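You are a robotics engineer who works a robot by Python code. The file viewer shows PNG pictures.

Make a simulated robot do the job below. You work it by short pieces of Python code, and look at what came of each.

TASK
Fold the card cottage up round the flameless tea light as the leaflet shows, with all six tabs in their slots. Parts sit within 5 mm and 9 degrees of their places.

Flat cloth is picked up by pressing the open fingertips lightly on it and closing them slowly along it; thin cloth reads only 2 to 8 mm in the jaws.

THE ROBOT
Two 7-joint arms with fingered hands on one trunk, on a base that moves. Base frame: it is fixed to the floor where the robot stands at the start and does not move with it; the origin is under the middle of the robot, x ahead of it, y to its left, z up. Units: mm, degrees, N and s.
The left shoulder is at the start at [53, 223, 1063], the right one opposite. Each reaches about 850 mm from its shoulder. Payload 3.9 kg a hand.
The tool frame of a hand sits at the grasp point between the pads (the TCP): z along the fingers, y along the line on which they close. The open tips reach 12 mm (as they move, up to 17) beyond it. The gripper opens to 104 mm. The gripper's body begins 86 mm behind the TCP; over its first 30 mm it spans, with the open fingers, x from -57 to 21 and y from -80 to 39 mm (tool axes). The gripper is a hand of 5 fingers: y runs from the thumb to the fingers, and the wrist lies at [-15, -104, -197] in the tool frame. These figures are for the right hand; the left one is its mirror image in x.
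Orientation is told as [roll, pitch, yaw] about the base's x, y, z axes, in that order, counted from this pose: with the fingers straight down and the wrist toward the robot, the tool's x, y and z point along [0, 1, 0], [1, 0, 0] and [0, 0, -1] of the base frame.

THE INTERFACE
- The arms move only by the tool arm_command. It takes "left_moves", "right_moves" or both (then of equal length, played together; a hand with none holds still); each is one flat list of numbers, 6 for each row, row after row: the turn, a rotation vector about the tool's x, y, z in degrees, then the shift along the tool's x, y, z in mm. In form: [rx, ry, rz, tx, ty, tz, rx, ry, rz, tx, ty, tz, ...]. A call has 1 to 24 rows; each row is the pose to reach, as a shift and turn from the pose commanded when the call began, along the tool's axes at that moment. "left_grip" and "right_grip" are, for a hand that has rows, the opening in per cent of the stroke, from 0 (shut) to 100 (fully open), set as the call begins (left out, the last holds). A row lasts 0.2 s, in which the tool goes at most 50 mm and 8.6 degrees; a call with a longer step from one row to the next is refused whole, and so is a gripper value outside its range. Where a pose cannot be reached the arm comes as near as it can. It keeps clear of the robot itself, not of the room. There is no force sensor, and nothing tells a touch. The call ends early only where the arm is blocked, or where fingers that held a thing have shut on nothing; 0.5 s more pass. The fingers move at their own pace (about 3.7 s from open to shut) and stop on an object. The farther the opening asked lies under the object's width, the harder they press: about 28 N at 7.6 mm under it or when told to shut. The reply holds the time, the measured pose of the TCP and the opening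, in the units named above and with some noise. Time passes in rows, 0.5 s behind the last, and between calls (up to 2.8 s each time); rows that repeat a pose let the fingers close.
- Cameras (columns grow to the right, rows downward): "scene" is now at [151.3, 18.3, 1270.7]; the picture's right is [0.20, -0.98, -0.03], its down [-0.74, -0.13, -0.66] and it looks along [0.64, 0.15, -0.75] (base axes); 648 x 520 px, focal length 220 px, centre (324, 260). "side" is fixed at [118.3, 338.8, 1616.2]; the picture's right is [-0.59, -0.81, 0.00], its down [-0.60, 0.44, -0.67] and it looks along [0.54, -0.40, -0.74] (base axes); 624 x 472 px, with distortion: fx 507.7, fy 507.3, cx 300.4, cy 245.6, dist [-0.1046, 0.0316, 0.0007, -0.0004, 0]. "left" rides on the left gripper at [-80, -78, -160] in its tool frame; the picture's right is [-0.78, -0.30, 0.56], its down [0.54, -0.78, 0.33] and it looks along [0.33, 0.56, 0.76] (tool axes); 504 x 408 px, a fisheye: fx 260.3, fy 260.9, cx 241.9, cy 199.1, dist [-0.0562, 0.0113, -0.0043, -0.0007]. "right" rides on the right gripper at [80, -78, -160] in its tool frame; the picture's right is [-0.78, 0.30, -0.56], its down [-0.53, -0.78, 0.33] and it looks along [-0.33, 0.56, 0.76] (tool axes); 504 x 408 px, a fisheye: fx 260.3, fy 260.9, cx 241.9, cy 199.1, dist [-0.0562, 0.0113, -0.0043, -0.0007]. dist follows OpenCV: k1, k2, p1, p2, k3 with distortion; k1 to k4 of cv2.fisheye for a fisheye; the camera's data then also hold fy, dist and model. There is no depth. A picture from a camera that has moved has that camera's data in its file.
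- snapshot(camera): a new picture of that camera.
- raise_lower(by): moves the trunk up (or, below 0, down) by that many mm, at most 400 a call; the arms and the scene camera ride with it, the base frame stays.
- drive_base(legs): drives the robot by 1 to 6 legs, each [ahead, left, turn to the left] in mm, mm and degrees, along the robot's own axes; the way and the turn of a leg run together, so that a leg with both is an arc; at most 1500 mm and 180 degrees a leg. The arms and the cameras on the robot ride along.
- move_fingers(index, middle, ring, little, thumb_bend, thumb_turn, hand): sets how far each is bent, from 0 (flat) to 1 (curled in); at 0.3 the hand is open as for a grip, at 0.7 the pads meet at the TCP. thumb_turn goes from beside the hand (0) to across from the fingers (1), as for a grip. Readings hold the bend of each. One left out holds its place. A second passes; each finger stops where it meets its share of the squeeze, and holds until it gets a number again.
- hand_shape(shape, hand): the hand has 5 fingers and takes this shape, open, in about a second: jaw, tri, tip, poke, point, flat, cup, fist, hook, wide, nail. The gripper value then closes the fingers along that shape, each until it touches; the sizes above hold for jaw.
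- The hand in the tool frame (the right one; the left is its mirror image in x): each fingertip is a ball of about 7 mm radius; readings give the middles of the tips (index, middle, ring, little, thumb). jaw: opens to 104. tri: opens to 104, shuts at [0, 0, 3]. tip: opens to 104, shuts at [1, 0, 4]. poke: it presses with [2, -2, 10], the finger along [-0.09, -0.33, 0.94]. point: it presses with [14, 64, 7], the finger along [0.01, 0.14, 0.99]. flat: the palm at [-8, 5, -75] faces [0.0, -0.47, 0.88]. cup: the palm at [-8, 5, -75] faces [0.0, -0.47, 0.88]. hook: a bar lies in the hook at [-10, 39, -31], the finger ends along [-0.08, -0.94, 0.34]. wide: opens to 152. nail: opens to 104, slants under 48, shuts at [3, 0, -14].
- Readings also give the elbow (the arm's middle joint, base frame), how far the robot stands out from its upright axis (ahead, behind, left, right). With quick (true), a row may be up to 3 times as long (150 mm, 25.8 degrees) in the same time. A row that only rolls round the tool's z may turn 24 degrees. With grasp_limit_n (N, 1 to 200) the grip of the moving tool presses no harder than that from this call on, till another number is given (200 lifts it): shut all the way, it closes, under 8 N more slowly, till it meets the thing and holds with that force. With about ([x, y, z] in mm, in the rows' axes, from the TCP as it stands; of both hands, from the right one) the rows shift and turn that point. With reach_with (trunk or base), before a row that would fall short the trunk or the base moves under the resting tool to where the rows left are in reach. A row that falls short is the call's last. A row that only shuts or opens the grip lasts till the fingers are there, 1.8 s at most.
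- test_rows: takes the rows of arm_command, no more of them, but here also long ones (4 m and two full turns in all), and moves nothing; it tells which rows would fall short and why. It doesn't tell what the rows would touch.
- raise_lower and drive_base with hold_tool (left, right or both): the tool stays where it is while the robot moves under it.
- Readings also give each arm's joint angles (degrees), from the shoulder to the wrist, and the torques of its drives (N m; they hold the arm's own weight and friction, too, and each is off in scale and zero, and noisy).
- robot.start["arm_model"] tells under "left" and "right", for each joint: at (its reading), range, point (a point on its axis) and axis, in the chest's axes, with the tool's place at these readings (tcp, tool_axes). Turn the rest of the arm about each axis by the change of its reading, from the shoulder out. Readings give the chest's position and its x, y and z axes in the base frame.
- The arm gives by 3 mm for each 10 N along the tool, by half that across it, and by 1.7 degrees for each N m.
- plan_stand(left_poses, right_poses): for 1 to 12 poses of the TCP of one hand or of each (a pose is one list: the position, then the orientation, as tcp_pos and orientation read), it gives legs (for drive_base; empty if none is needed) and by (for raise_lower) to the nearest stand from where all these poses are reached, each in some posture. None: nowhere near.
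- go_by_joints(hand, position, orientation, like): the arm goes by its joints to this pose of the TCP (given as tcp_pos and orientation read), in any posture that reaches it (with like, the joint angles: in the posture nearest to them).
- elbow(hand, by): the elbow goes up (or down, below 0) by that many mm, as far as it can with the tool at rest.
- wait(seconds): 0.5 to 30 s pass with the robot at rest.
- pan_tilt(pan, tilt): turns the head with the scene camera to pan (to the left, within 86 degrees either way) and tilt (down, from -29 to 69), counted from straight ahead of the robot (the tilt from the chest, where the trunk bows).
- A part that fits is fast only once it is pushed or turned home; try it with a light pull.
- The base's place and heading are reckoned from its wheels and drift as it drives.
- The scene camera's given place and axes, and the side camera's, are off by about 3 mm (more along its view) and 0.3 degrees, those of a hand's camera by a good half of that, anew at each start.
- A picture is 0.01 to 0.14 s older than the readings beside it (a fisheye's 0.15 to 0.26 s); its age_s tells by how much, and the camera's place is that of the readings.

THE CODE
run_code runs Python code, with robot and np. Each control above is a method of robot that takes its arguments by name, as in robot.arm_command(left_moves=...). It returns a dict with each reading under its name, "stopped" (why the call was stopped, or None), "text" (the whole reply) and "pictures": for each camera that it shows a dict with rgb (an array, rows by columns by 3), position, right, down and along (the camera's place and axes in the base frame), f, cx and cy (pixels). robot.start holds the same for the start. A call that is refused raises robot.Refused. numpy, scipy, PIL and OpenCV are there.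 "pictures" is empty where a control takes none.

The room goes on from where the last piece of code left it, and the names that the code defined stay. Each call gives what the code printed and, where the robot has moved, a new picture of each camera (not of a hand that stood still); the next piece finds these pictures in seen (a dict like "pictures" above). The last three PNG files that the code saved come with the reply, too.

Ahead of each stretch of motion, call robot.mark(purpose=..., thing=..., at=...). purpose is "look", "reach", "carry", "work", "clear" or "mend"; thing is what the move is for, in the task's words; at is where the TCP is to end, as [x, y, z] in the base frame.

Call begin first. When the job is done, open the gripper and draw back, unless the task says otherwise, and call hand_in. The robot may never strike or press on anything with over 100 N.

Request:
begin()

```text
The code runs in /workdir/runs/start0.
time: 0.0
left_tcp_pos: [485.8, 286.3, 1037.1]
left_orientation: [0.0, 0.0, 0.0]
left_opening: 103.7
left_shape: jaw
left_bend: [0.3, 0.3, 0.3, 0.3, 0.3, 0.97]
left_fingertips: [[-6.3, 57.2, 2.8], [10.7, 58.3, 4.0], [28.5, 60.3, -1.0], [42.5, 57.1, -18.9], [0.1, -58.9, 1.8]]
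left_joint angles: [78.7, 48.3, -25.8, 114.2, 62.3, -115.3, 39.1]
left_joint torques: [14.58, 3.15, 4.33, 0.34, -0.41, 0.56, -0.06]
left_elbow: [267.9, 461.0, 1002.7]
right_tcp_pos: [433.3, -66.3, 1006.9]
right_orientation: [-0.1, 0.1, 0.0]
right_opening: 103.7
right_shape: jaw
right_bend: [0.3, 0.3, 0.3, 0.3, 0.3, 0.97]
right_fingertips: [[5.2, 57.9, 3.3], [-10.9, 59.0, 3.9], [-28.5, 59.4, 0.2], [-43.5, 56.5, -18.8], [0.8, -59.3, 1.5]]
right_joint angles: [101.6, 27.8, -63.4, 122.7, -111.7, 112.6, -96.6]
right_joint torques: [11.22, -0.56, 5.05, -1.04, -0.81, 0.04, 0.12]
right_elbow: [350.3, -355.8, 1088.6]
trunk travel left (down, up): [-186.0, 205.0]
robot x, y, heading: [0.5, -2.3, -0.0]
stands out: [561.0, 420.0, 544.0, 432.0]
chest position: [14.9, 1.5, 1068.8]
chest axes: [[0.9883, -0.0001, -0.1522], [0.0, 1.0, -0.0009], [0.1522, 0.0009, 0.9883]]
head pan, tilt: [11.6, 40.4]
at 0 s; pictures: scene, right, left, side
```

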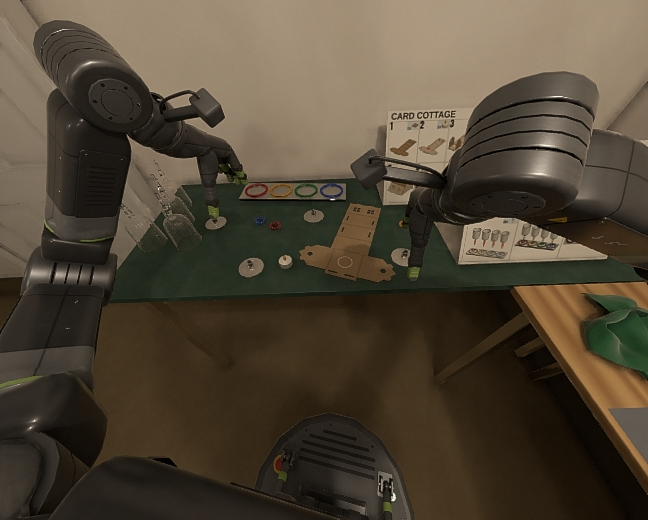

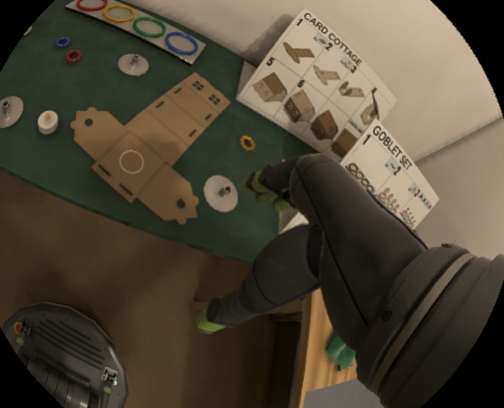

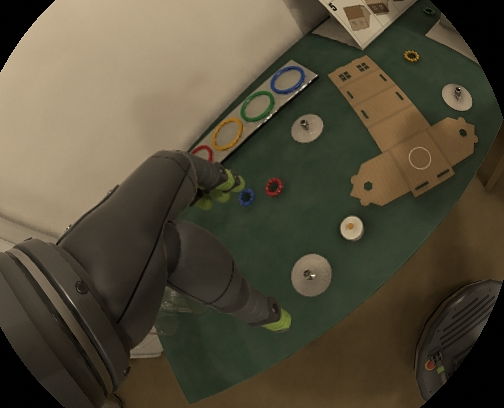

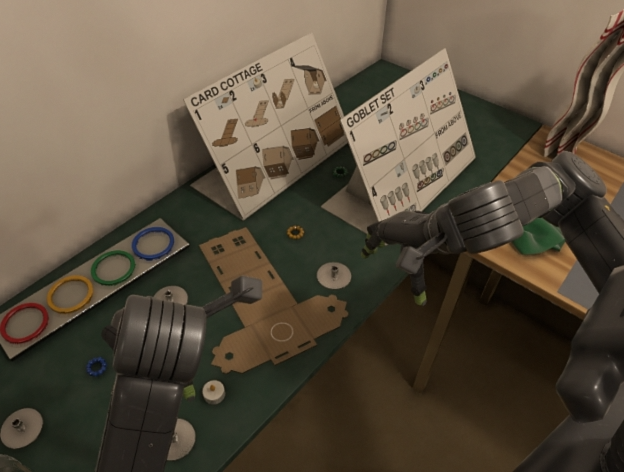

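```python
import cv2, os
from PIL import Image
S=robot.start
print(S.keys())
print({k:(v if k!='rgb' else v.shape) for k,v in S['pictures']['side'].items()})
print({k:(v if k!='rgb' else v.shape) for k,v in S['pictures']['right'].items()})
def crop(p,x0,y0,x1,y1,s,name,gain=1.0):
    a=p['rgb'] if isinstance(p,dict) else p
    a=a[y0:y1,x0:x1].astype(np.float32)*gain
    a=cv2.resize(a,None,fx=s,fy=s,interpolation=cv2.INTER_CUBIC)
    Image.fromarray(np.clip(a,0,255).astype(np.uint8)).save(name)
crop(S['pictures']['side'],175,25,360,225,6,'a.png',1.3)
crop(S['pictures']['right'],230,0,410,170,6,'b.png',1.3)
crop(S['pictures']['side'],185,215,365,415,5,'c.png',1.6)
print(S['arm_model'])
```

```text
dict_keys(['stopped', 'text', 'time', 'left_tcp_pos', 'left_orientation', 'left_opening', 'left_shape', 'left_bend', 'left_fingertips', 'left_joint angles', 'left_joint torques', 'left_elbow', 'right_tcp_pos', 'right_orientation', 'right_opening', 'right_shape', 'right_bend', 'right_fingertips', 'right_joint angles', 'right_joint torques', 'right_elbow', 'trunk travel left (down, up)', 'robot x, y, heading', 'stands out', 'chest position', 'chest axes', 'head pan, tilt', 'pictures', 'arm_model'])
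{'position': array([ 118.3,  338.8, 1616.2]), 'right': array([-0.5899, -0.8075,  0.    ]), 'down': array([-0.5992,  0.4377, -0.6703]), 'along': array([ 0.5413, -0.3954, -0.7421]), 'f': 507.7, 'cx': 300.4, 'cy': 245.6, 'fy': 507.3, 'dist': array([-0.1046,  0.0316,  0.0007, -0.0004,  0.    ]), 'model': 'radial', 'age_s': 0.048, 'rgb': (472, 624, 3)}
{'position': array([ 353.6,   14.8, 1167.1]), 'right': array([ 0.2966, -0.7756,  0.5572]), 'down': array([-0.7772, -0.5352, -0.3312]), 'along': array([ 0.555 , -0.3348, -0.7615]), 'f': 260.3, 'cx': 241.9, 'cy': 199.1, 'fy': 260.9, 'dist': array([-0.0562,  0.0113, -0.0043, -0.0007]), 'model': 'fisheye', 'age_s': 0.169, 'rgb': (408, 504, 3)}
{'left': {'at': [78.68, 48.31, -25.84, 114.2, 62.33, -115.25, 39.11], 'range': [[-66.0, 170.0], [-23.0, 147.0], [-147.0, 147.0], [2.0, 144.0], [-164.0, 164.0], [-115.0, 115.0], [-172.0, 172.0]], 'point': [[37.9, 152.6, 0.5], [37.9, 222.1, 0.6], [102.0, 295.5, -12.0], [261.5, 461.0, -25.2], [295.2, 416.9, 56.6], [332.9, 299.5, 221.1], [372.4, 299.5, 182.8]], 'axis': [[0.0001, -1.0, -0.0009], [0.1945, -0.0009, 0.9809], [-0.6524, -0.7469, 0.1287], [0.5745, -0.5981, -0.5588], [-0.1835, 0.5712, -0.8], [-0.4397, -0.7756, -0.4529], [-0.7169, -0.0007, 0.6972]], 'slides': [False, False, False, False, False, False, False], 'tcp': [466.3, 284.6, 42.1], 'tool_axes': [[-0.0001, 1.0, 0.0009], [0.9882, 0.0, 0.1529], [0.1529, 0.0009, -0.9882]]}, 'right': {'at': [101.63, 27.83, -63.37, 122.72, -111.75, 112.55, -96.6], 'range': [[-66.0, 170.0], [-23.0, 147.0], [-147.0, 147.0], [2.0, 144.0], [-164.0, 164.0], [-115.0, 115.0], [-172.0, 172.0]], 'point': [[37.9, -154.5, 0.3], [38.0, -224.0, 0.2], [123.1, -269.9, 17.8], [328.0, -361.2, 69.5], [326.5, -271.7, 111.5], [285.2, -83.1, 182.3], [324.6, -83.1, 143.9]], 'axis':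 [[0.0001, -1.0, -0.0009], [0.2035, 0.0009, -0.9791], [0.8659, -0.4669, 0.1795], [-0.3867, -0.3972, 0.8323], [-0.2011, 0.9171, 0.3442], [-0.6927, 0.1153, -0.712], [0.7168, 0.0006, -0.6973]], 'slides': [False, False, False, False, False, False, False], 'tcp': [418.5, -68.0, 3.3], 'tool_axes': [[-0.0002, 1.0, 0.0007], [0.9883, 0.0001, 0.1528], [0.1528, 0.0007, -0.9883]]}}
at 0 s; pictures: a.png, b.png, c.png
```

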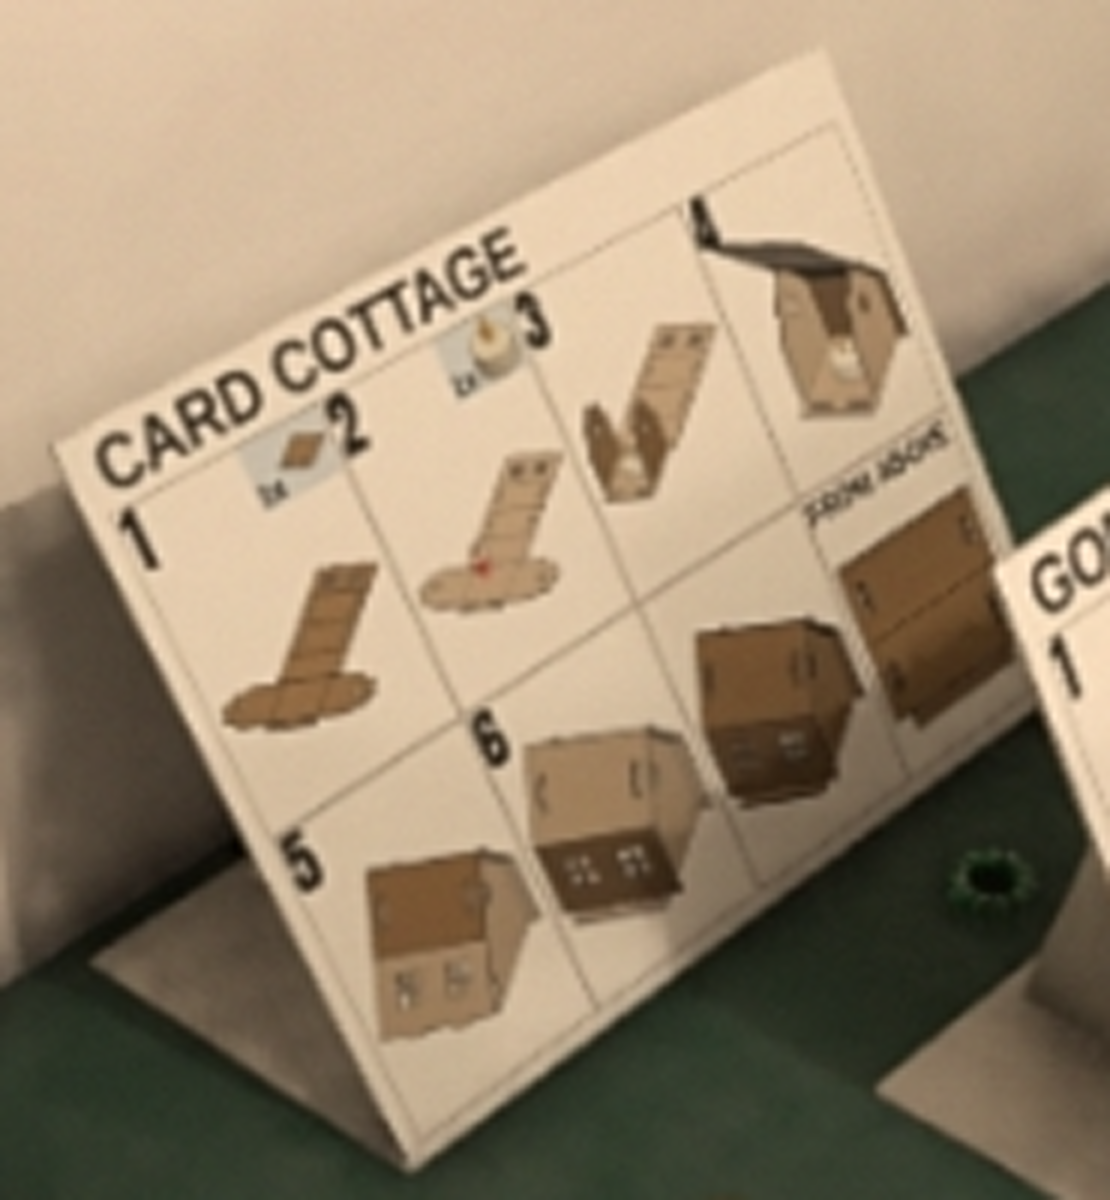

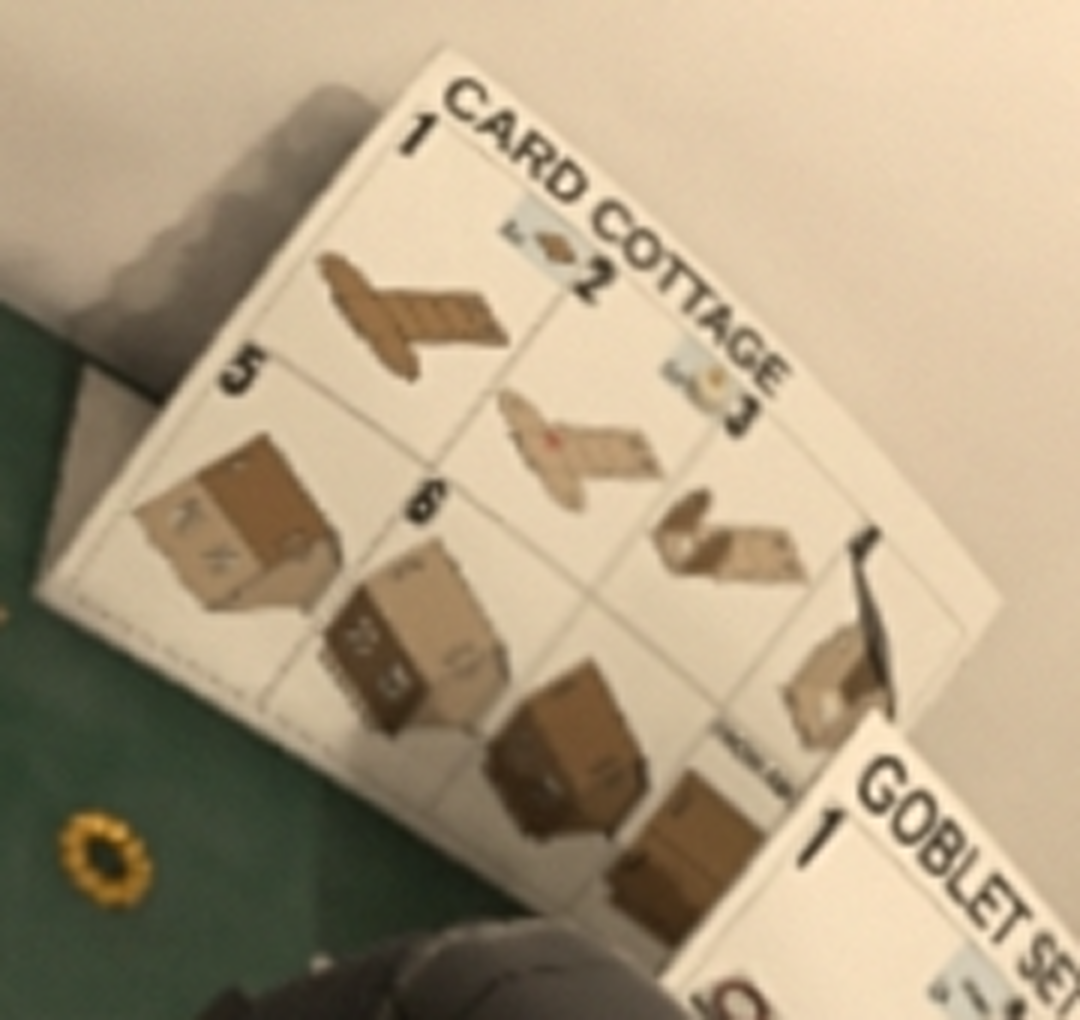

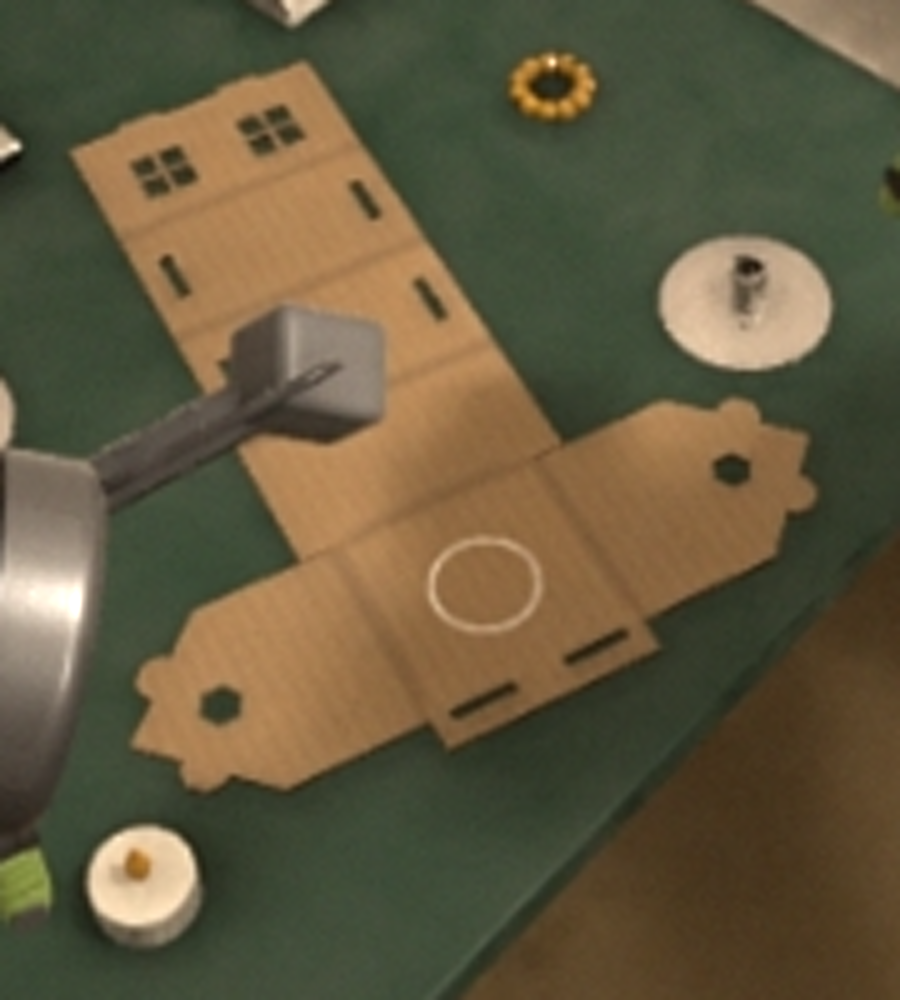

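```python
from scipy.spatial.transform import Rotation as Rot
from scipy.optimize import least_squares
np.set_printoptions(precision=2,suppress=True,linewidth=160)
r=robot.snapshot(camera='side')
print(r.keys(), r['text'][:300], r['pictures'].keys())
def snap(cam,n=6):
    acc=None
    for i in range(n):
        p=robot.snapshot(camera=cam)['pictures'][cam]
        if acc is None:
            acc=dict(p); acc['rgb']=p['rgb'].astype(np.float32); ps=[p]
        else:
            acc['rgb']=acc['rgb']+p['rgb']; ps.append(p)
    acc['rgb']/=n
    for k in ['position','right','down','along']:
        acc[k]=np.mean([np.array(q[k]) for q in ps],0)
    return acc
def camR(p):
    R=np.array([p['right'],p['down'],p['along']],float)
    u,s,vt=np.linalg.svd(R); return u@vt
def proj(p,X):
    X=np.asarray(X,float); sh=X.shape[:-1]; X=X.reshape(-1,3)
    c=(X-np.array(p['position']))@camR(p).T
    fx=p['f']; fy=p.get('fy',fx); m=p.get('model')
    if m=='fisheye':
        rr=np.hypot(c[:,0],c[:,1])+1e-9; th=np.arctan2(rr,c[:,2]); k=p['dist']
        td=th*(1+k[0]*th**2+k[1]*th**4+k[2]*th**6+k[3]*th**8)
        x=c[:,0]/rr*td; y=c[:,1]/rr*td
    else:
        x=c[:,0]/c[:,2]; y=c[:,1]/c[:,2]
        if m=='radial':
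            k1,k2,p1,p2,k3=p['dist']; r2=x*x+y*y; d=1+k1*r2+k2*r2**2+k3*r2**3
            x,y=x*d+2*p1*x*y+p2*(r2+2*x*x), y*d+p1*(r2+2*y*y)+2*p2*x*y
    return np.stack([fx*x+p['cx'],fy*y+p['cy']],-1).reshape(sh+(2,))
def ray(p,uv):
    fx=p['f']; fy=p.get('fy',fx); m=p.get('model')
    K=np.array([[fx,0,p['cx']],[0,fy,p['cy']],[0,0,1.]])
    uv=np.array(uv,float).reshape(-1,1,2)
    if m=='fisheye': xy=cv2.fisheye.undistortPoints(uv,K,np.array(p['dist'],float))
    elif m=='radial': xy=cv2.undistortPoints(uv,K,np.array(p['dist'],float))
    else: xy=cv2.undistortPoints(uv,K,None)
    xy=xy.reshape(-1,2); d=np.c_[xy,np.ones(len(xy))]@camR(p)
    d/=np.linalg.norm(d,axis=1)[:,None]
    return d[0] if len(d)==1 else d
def onz(p,uv,z):
    d=ray(p,uv); o=np.array(p['position']); return o+d*((z-o[2])/d[...,2])[...,None]
def tri(obs):
    A=np.zeros((3,3)); b=np.zeros(3)
    for p,uv in obs:
        d=ray(p,uv); M=np.eye(3)-np.outer(d,d); A+=M; b+=M@np.array(p['position'])
    X=np.linalg.solve(A,b)
    return X,[np.round(proj(p,X)-np.array(uv),1) for p,uv in obs]
import time
t=time.time()
P0={c:snap(c,8) for c in ['side','scene','left','right']}
print(time.time()-t)
def ortho(p,z,x0,x1,y0,y1,s=2):
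    xs=np.arange(x1,x0,-1/s); ys=np.arange(y1,y0,-1/s)
    X,Y=np.meshgrid(xs,ys,indexing='ij')
    uv=proj(p,np.stack([X,Y,np.full_like(X,z)],-1)).astype(np.float32)
    return cv2.remap(p['rgb'].astype(np.float32),uv[...,0],uv[...,1],cv2.INTER_CUBIC)
print(tri([(P0['side'],(281.6,331.6)),(P0['right'],(131,161)),(P0['left'],(419.5,158)),(P0['scene'],(344.5,262))]))
crop(P0['left'],310,45,490,250,5,'a.png',1.8)
crop(P0['right'],25,60,245,235,5,'b.png',1.8)
crop(P0['scene'],265,195,420,295,6,'c.png',1.8)
```

```text
dict_keys(['stopped', 'text', 'taken', 'pictures']) taken dict_keys(['side'])
16.965837955474854
(array([564.23,  56.53, 789.08]), [array([ 0.4, -0.4]), array([0.3, 0.7]), array([-0.6,  1.2]), array([ 0.1, -0.6])])
at 0 s; pictures: a.png, b.png, c.png
```

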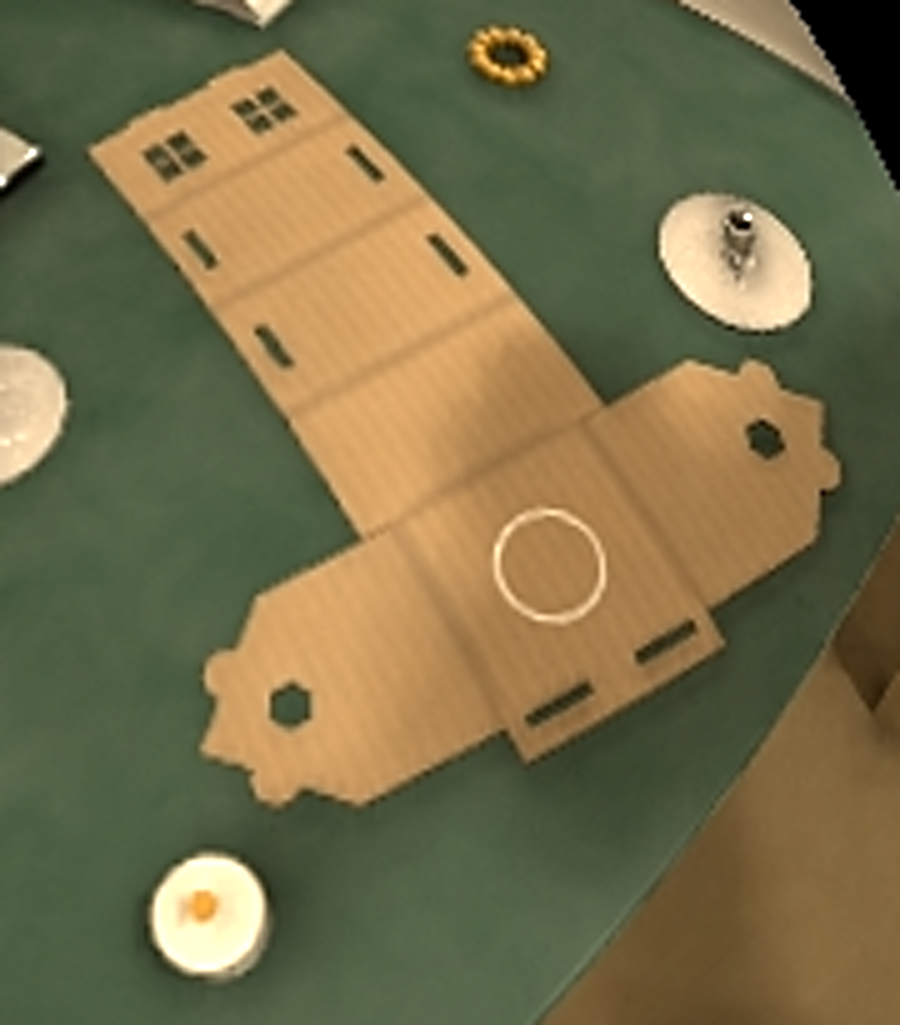

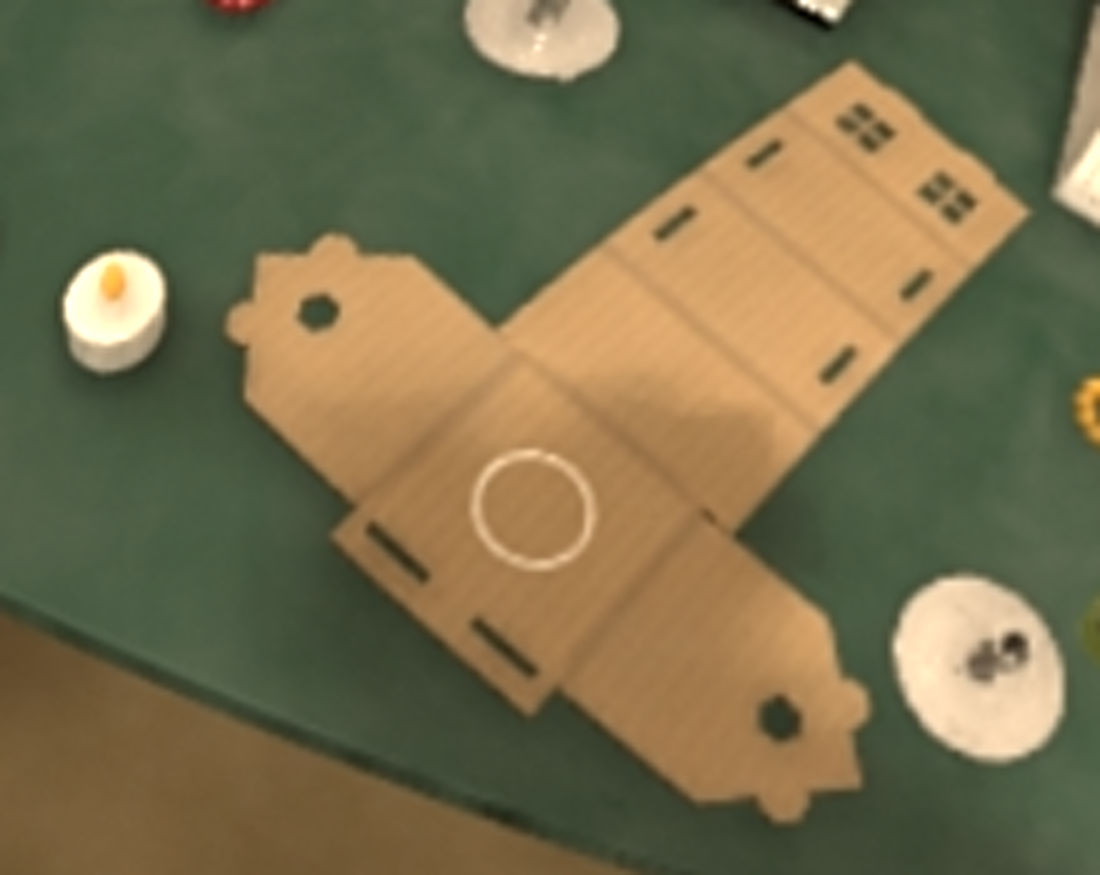

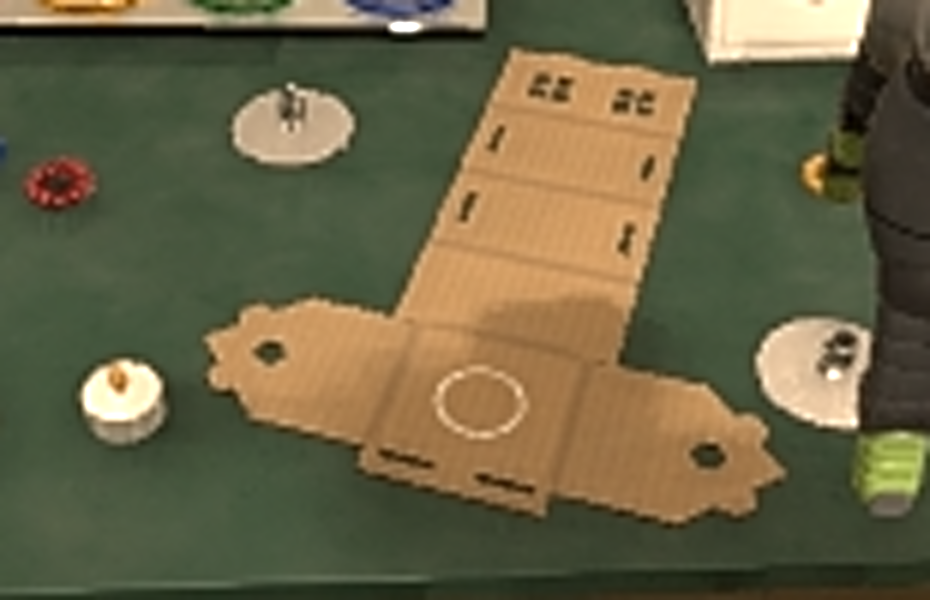

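```python
def cp(x0,y0,s,X,Y): return (x0+(X+.5)/s-.5,y0+(Y+.5)/s-.5)
L=lambda X,Y:(P0['left'],cp(310,45,5,X,Y)); R_=lambda X,Y:(P0['right'],cp(25,60,5,X,Y)); SD=lambda X,Y:(P0['side'],cp(185,215,5,X,Y)); SC=lambda X,Y:(P0['scene'],cp(265,195,6,X,Y))
pts={
'ring':[L(550,566),R_(533,510),SD(485,585),SC(481,402)],
'farL':[L(88,151),R_(850,58),SD(68,152),SC(513,46)],
'farR':[L(283,48),R_(1033,211),SD(305,60),SC(697,78)],
'nearL':[L(527,765),R_(331,537),SD(450,750),SC(358,468)],
'nearR':[L(726,645),R_(531,717),SD(662,648),SC(545,517)],
'holeL':[L(291,706),R_(318,312),SD(221,705),SC(269,352)],
'holeR':[L(765,439),R_(780,718),SD(731,469),SC(708,455)],
'apexL':[L(200,751),R_(257,254),SD(131,746),SC(204,338)],
'apexR':[L(823,402),R_(862,786),SD(809,436),SC(786,472)],
'eaveLb':[L(257,596),R_(415,255),SD(197,607)],
'eaveLf':[L(361,806),R_(243,397),SD(288,789)],
'eaveRb':[L(690,360),R_(824,610),SD(662,400)],
'eaveRf':[L(817,539),R_(697,802),SD(777,553)],
'slot1R':[L(448,255),R_(838,365),SD(430,299)],
'slot2R':[L(366,163),R_(916,286),SD(365,200)],
'slot2L':[L(200,249),R_(764,154),SD(174,277)],
'flame':[L(203,904),R_(113,278),SD(137,862)],
'lighttop':[L(208,914),R_(114,298),SD(142,878)],
}
T={}
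for k,v in pts.items():
    X,e=tri(v); T[k]=X; print(k,X,e)
def grid(img,x0,x1,y0,y1,s,step=50):
    img=np.clip(img,0,255).astype(np.uint8).copy()
    for x in range(int(np.ceil(x0/step)*step),int(x1),step):
        r=int((x1-x)*s); cv2.line(img,(0,r),(12,r),(255,255,0),1); cv2.putText(img,str(x),(14,r+4),0,0.4,(255,255,0),1)
        for y in range(int(np.ceil(y0/step)*step),int(y1),step):
            cv2.drawMarker(img,(int((y1-y)*s),r),(0,255,255),0,7,1)
    for y in range(int(np.ceil(y0/step)*step),int(y1),step):
        c=int((y1-y)*s); cv2.putText(img,str(y),(c-10,12),0,0.4,(255,255,0),1)
    return img
for c,n in [('side','a'),('left','b'),('right','c')]:
    Image.fromarray(grid(ortho(P0[c],789,420,1000,-350,400,1.6)*1.7,420,1000,-350,400,1.6)).save(n+'.png')
```

```text
ring [564.36  56.08 789.27] [array([-0.5,  1.2]), array([0.3, 0.2]), array([ 0.6, -0.6]), array([-0. , -0.3])]
farL [854.21  77.58 790.98] [array([-0.7,  0.6]), array([0.4, 0.3]), array([ 0.9, -0.4]), array([-0.3, -0.2])]
farR [839.98 -36.45 791.44] [array([-0.4,  0.8]), array([-0.2,  0.1]), array([ 0.8, -0.3]), array([ 0.2, -0.4])]
nearL [514.31 106.44 789.12] [array([-0.8,  0.8]), array([0.1, 0.6]), array([ 0.6, -0.9]), array([-0.1, -0.1])]
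nearR [502.84  18.79 789.48] [array([-0.5,  1.3]), array([0.3, 0.6]), array([ 0.2, -0.7]), array([ 0. , -0.4])]
holeL [579.13 164.44 788.35] [array([-0.9,  1. ]), array([0.3, 0.3]), array([ 0.7, -0.6]), array([ 0. , -0.2])]
holeR [549.08 -50.89 792.73] [array([-0.3,  1.3]), array([0.2, 0.3]), array([ 0.3, -0.3]), array([ 0.2, -0.6])]
apexL [584.32 199.98 787.23] [array([-1. ,  1.3]), array([0.5, 0.5]), array([ 0.7, -0.5]), array([-0. , -0.3])]
apexR [543.83 -85.42 793.8 ] [array([0. , 1.5]), array([0.1, 0.2]), array([-0. , -0.7]), array([ 0.3, -0.4])]
eaveLb [619.24 151.31 791.76] [array([-0.4,  0.6]), array([0.1, 0.1]), array([ 0.4, -0.5])]
eaveLf [534.91 162.98 790.98] [array([-0.9,  1.1]), array([0.1, 0.4]), array([ 0.5, -1. ])]
eaveRb [586.8  -44.4  803.62] [array([0.1, 0.7]), array([ 0. , -0.1]), array([ 0. , -0.6])]
eaveRf [507.68 -39.05 795.55] [array([0.1, 1. ]), array([ 0.4, -0. ]), array([-0.2, -0.6])]
slot1R [690.3   -3.66 792.77] [array([-0.2,  0.9]), array([ 0.4, -0.5]), array([ 0.6, -0.3])]
slot2R [752.22 -11.81 792.55] [array([-0.2,  0.9]), array([ 0.5, -0.5]), array([ 0.6, -0.3])]
slot2L [765.48  75.61 790.64] [array([-0.4,  0.9]), array([ 0.3, -0.2]), array([ 0.7, -0.5])]
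flame [530.49 224.39 811.75] [array([-1.4,  1. ]), array([0.2, 0.4]), array([ 0.9, -0.9])]
lighttop [530.36 224.67 800.33] [array([-1.2,  0.9]), array([0.1, 0.5]), array([ 0.6, -0.9])]
at 0 s; pictures: a.png, b.png, c.png
```

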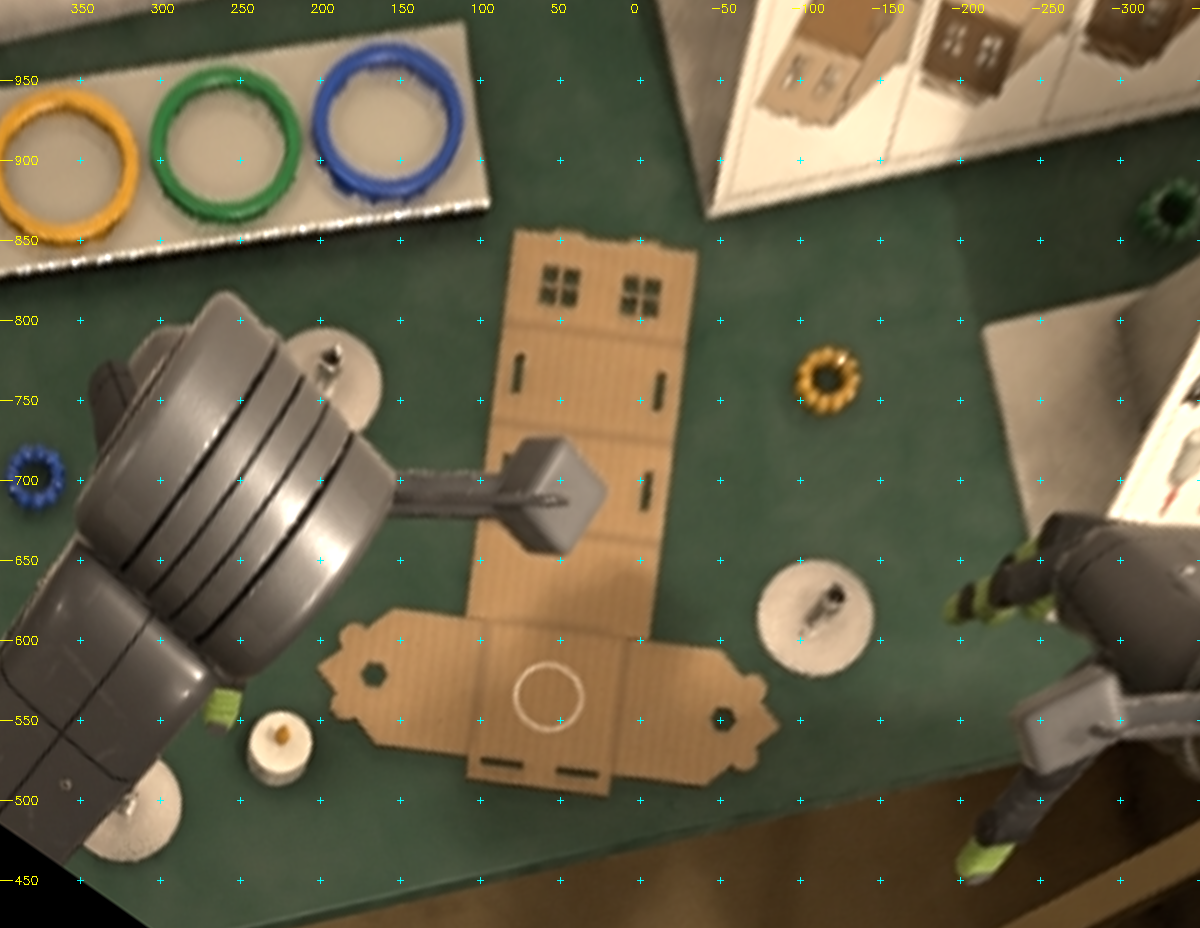

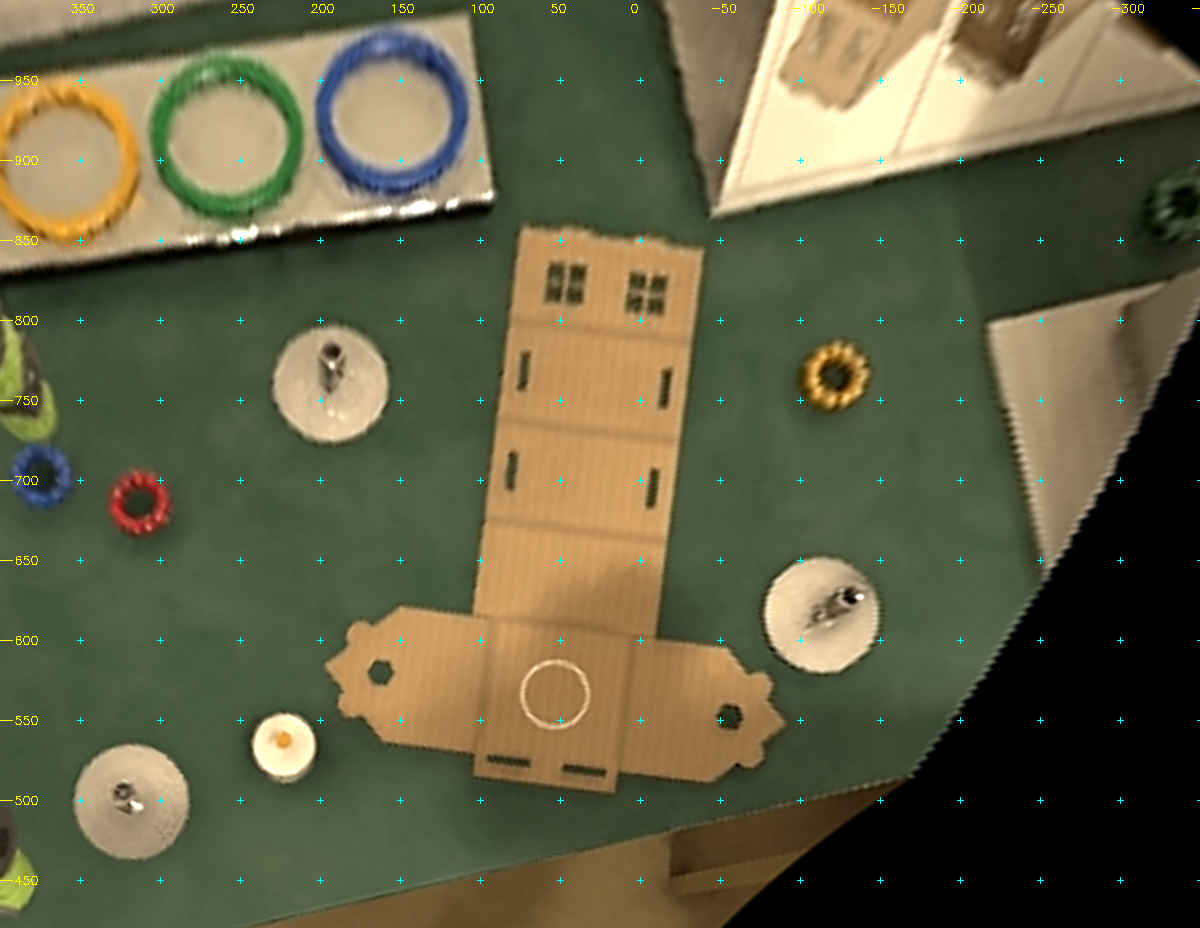

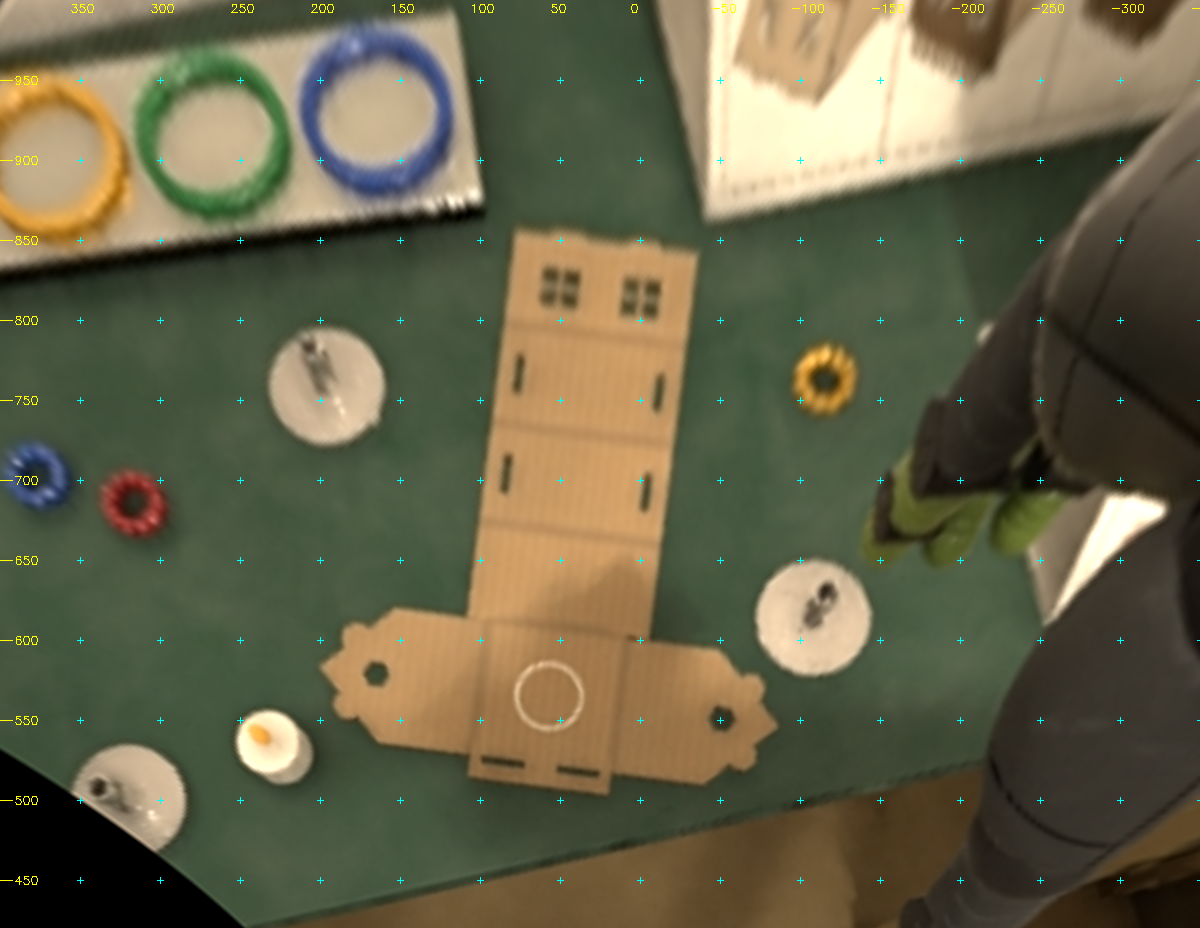

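```python
def Rz(d): return Rot.from_euler('z',d,degrees=True).as_matrix()
def Rx(d): return Rot.from_euler('x',d,degrees=True).as_matrix()
def Ry(d): return Rot.from_euler('y',d,degrees=True).as_matrix()
def plane_view(p,O,ex,ey,a0,a1,b0,b1,s):
    # rows: ex descending, columns: ey descending
    xs=a1-(np.arange(int((a1-a0)*s)))/s; ys=b1-(np.arange(int((b1-b0)*s)))/s
    X,Y=np.meshgrid(xs,ys,indexing='ij')
    W=np.array(O)+X[...,None]*np.array(ex)+Y[...,None]*np.array(ey)
    uv=proj(p,W).astype(np.float32)
    return cv2.remap(p['rgb'].astype(np.float32),uv[...,0],uv[...,1],cv2.INTER_CUBIC)
Rc=Rz(-7.25)
for c,n,uv in [('side','a',SD(485,585)),('left','b',L(550,566)),('right','c',R_(533,510))]:
    O=onz(P0[c],uv[1],789.3); print(O)
    im=plane_view(P0[c],O,Rc[:,0],Rc[:,1],-70,300,-160,200,3.5)*1.7
    Image.fromarray(grid(im,-70,300,-160,200,3.5,20)).save(n+'.png')
```

```text
[563.92  57.69 789.3 ]
[565.51  53.82 789.3 ]
[564.24  56.72 789.3 ]
at 0 s; pictures: a.png, b.png, c.png
```

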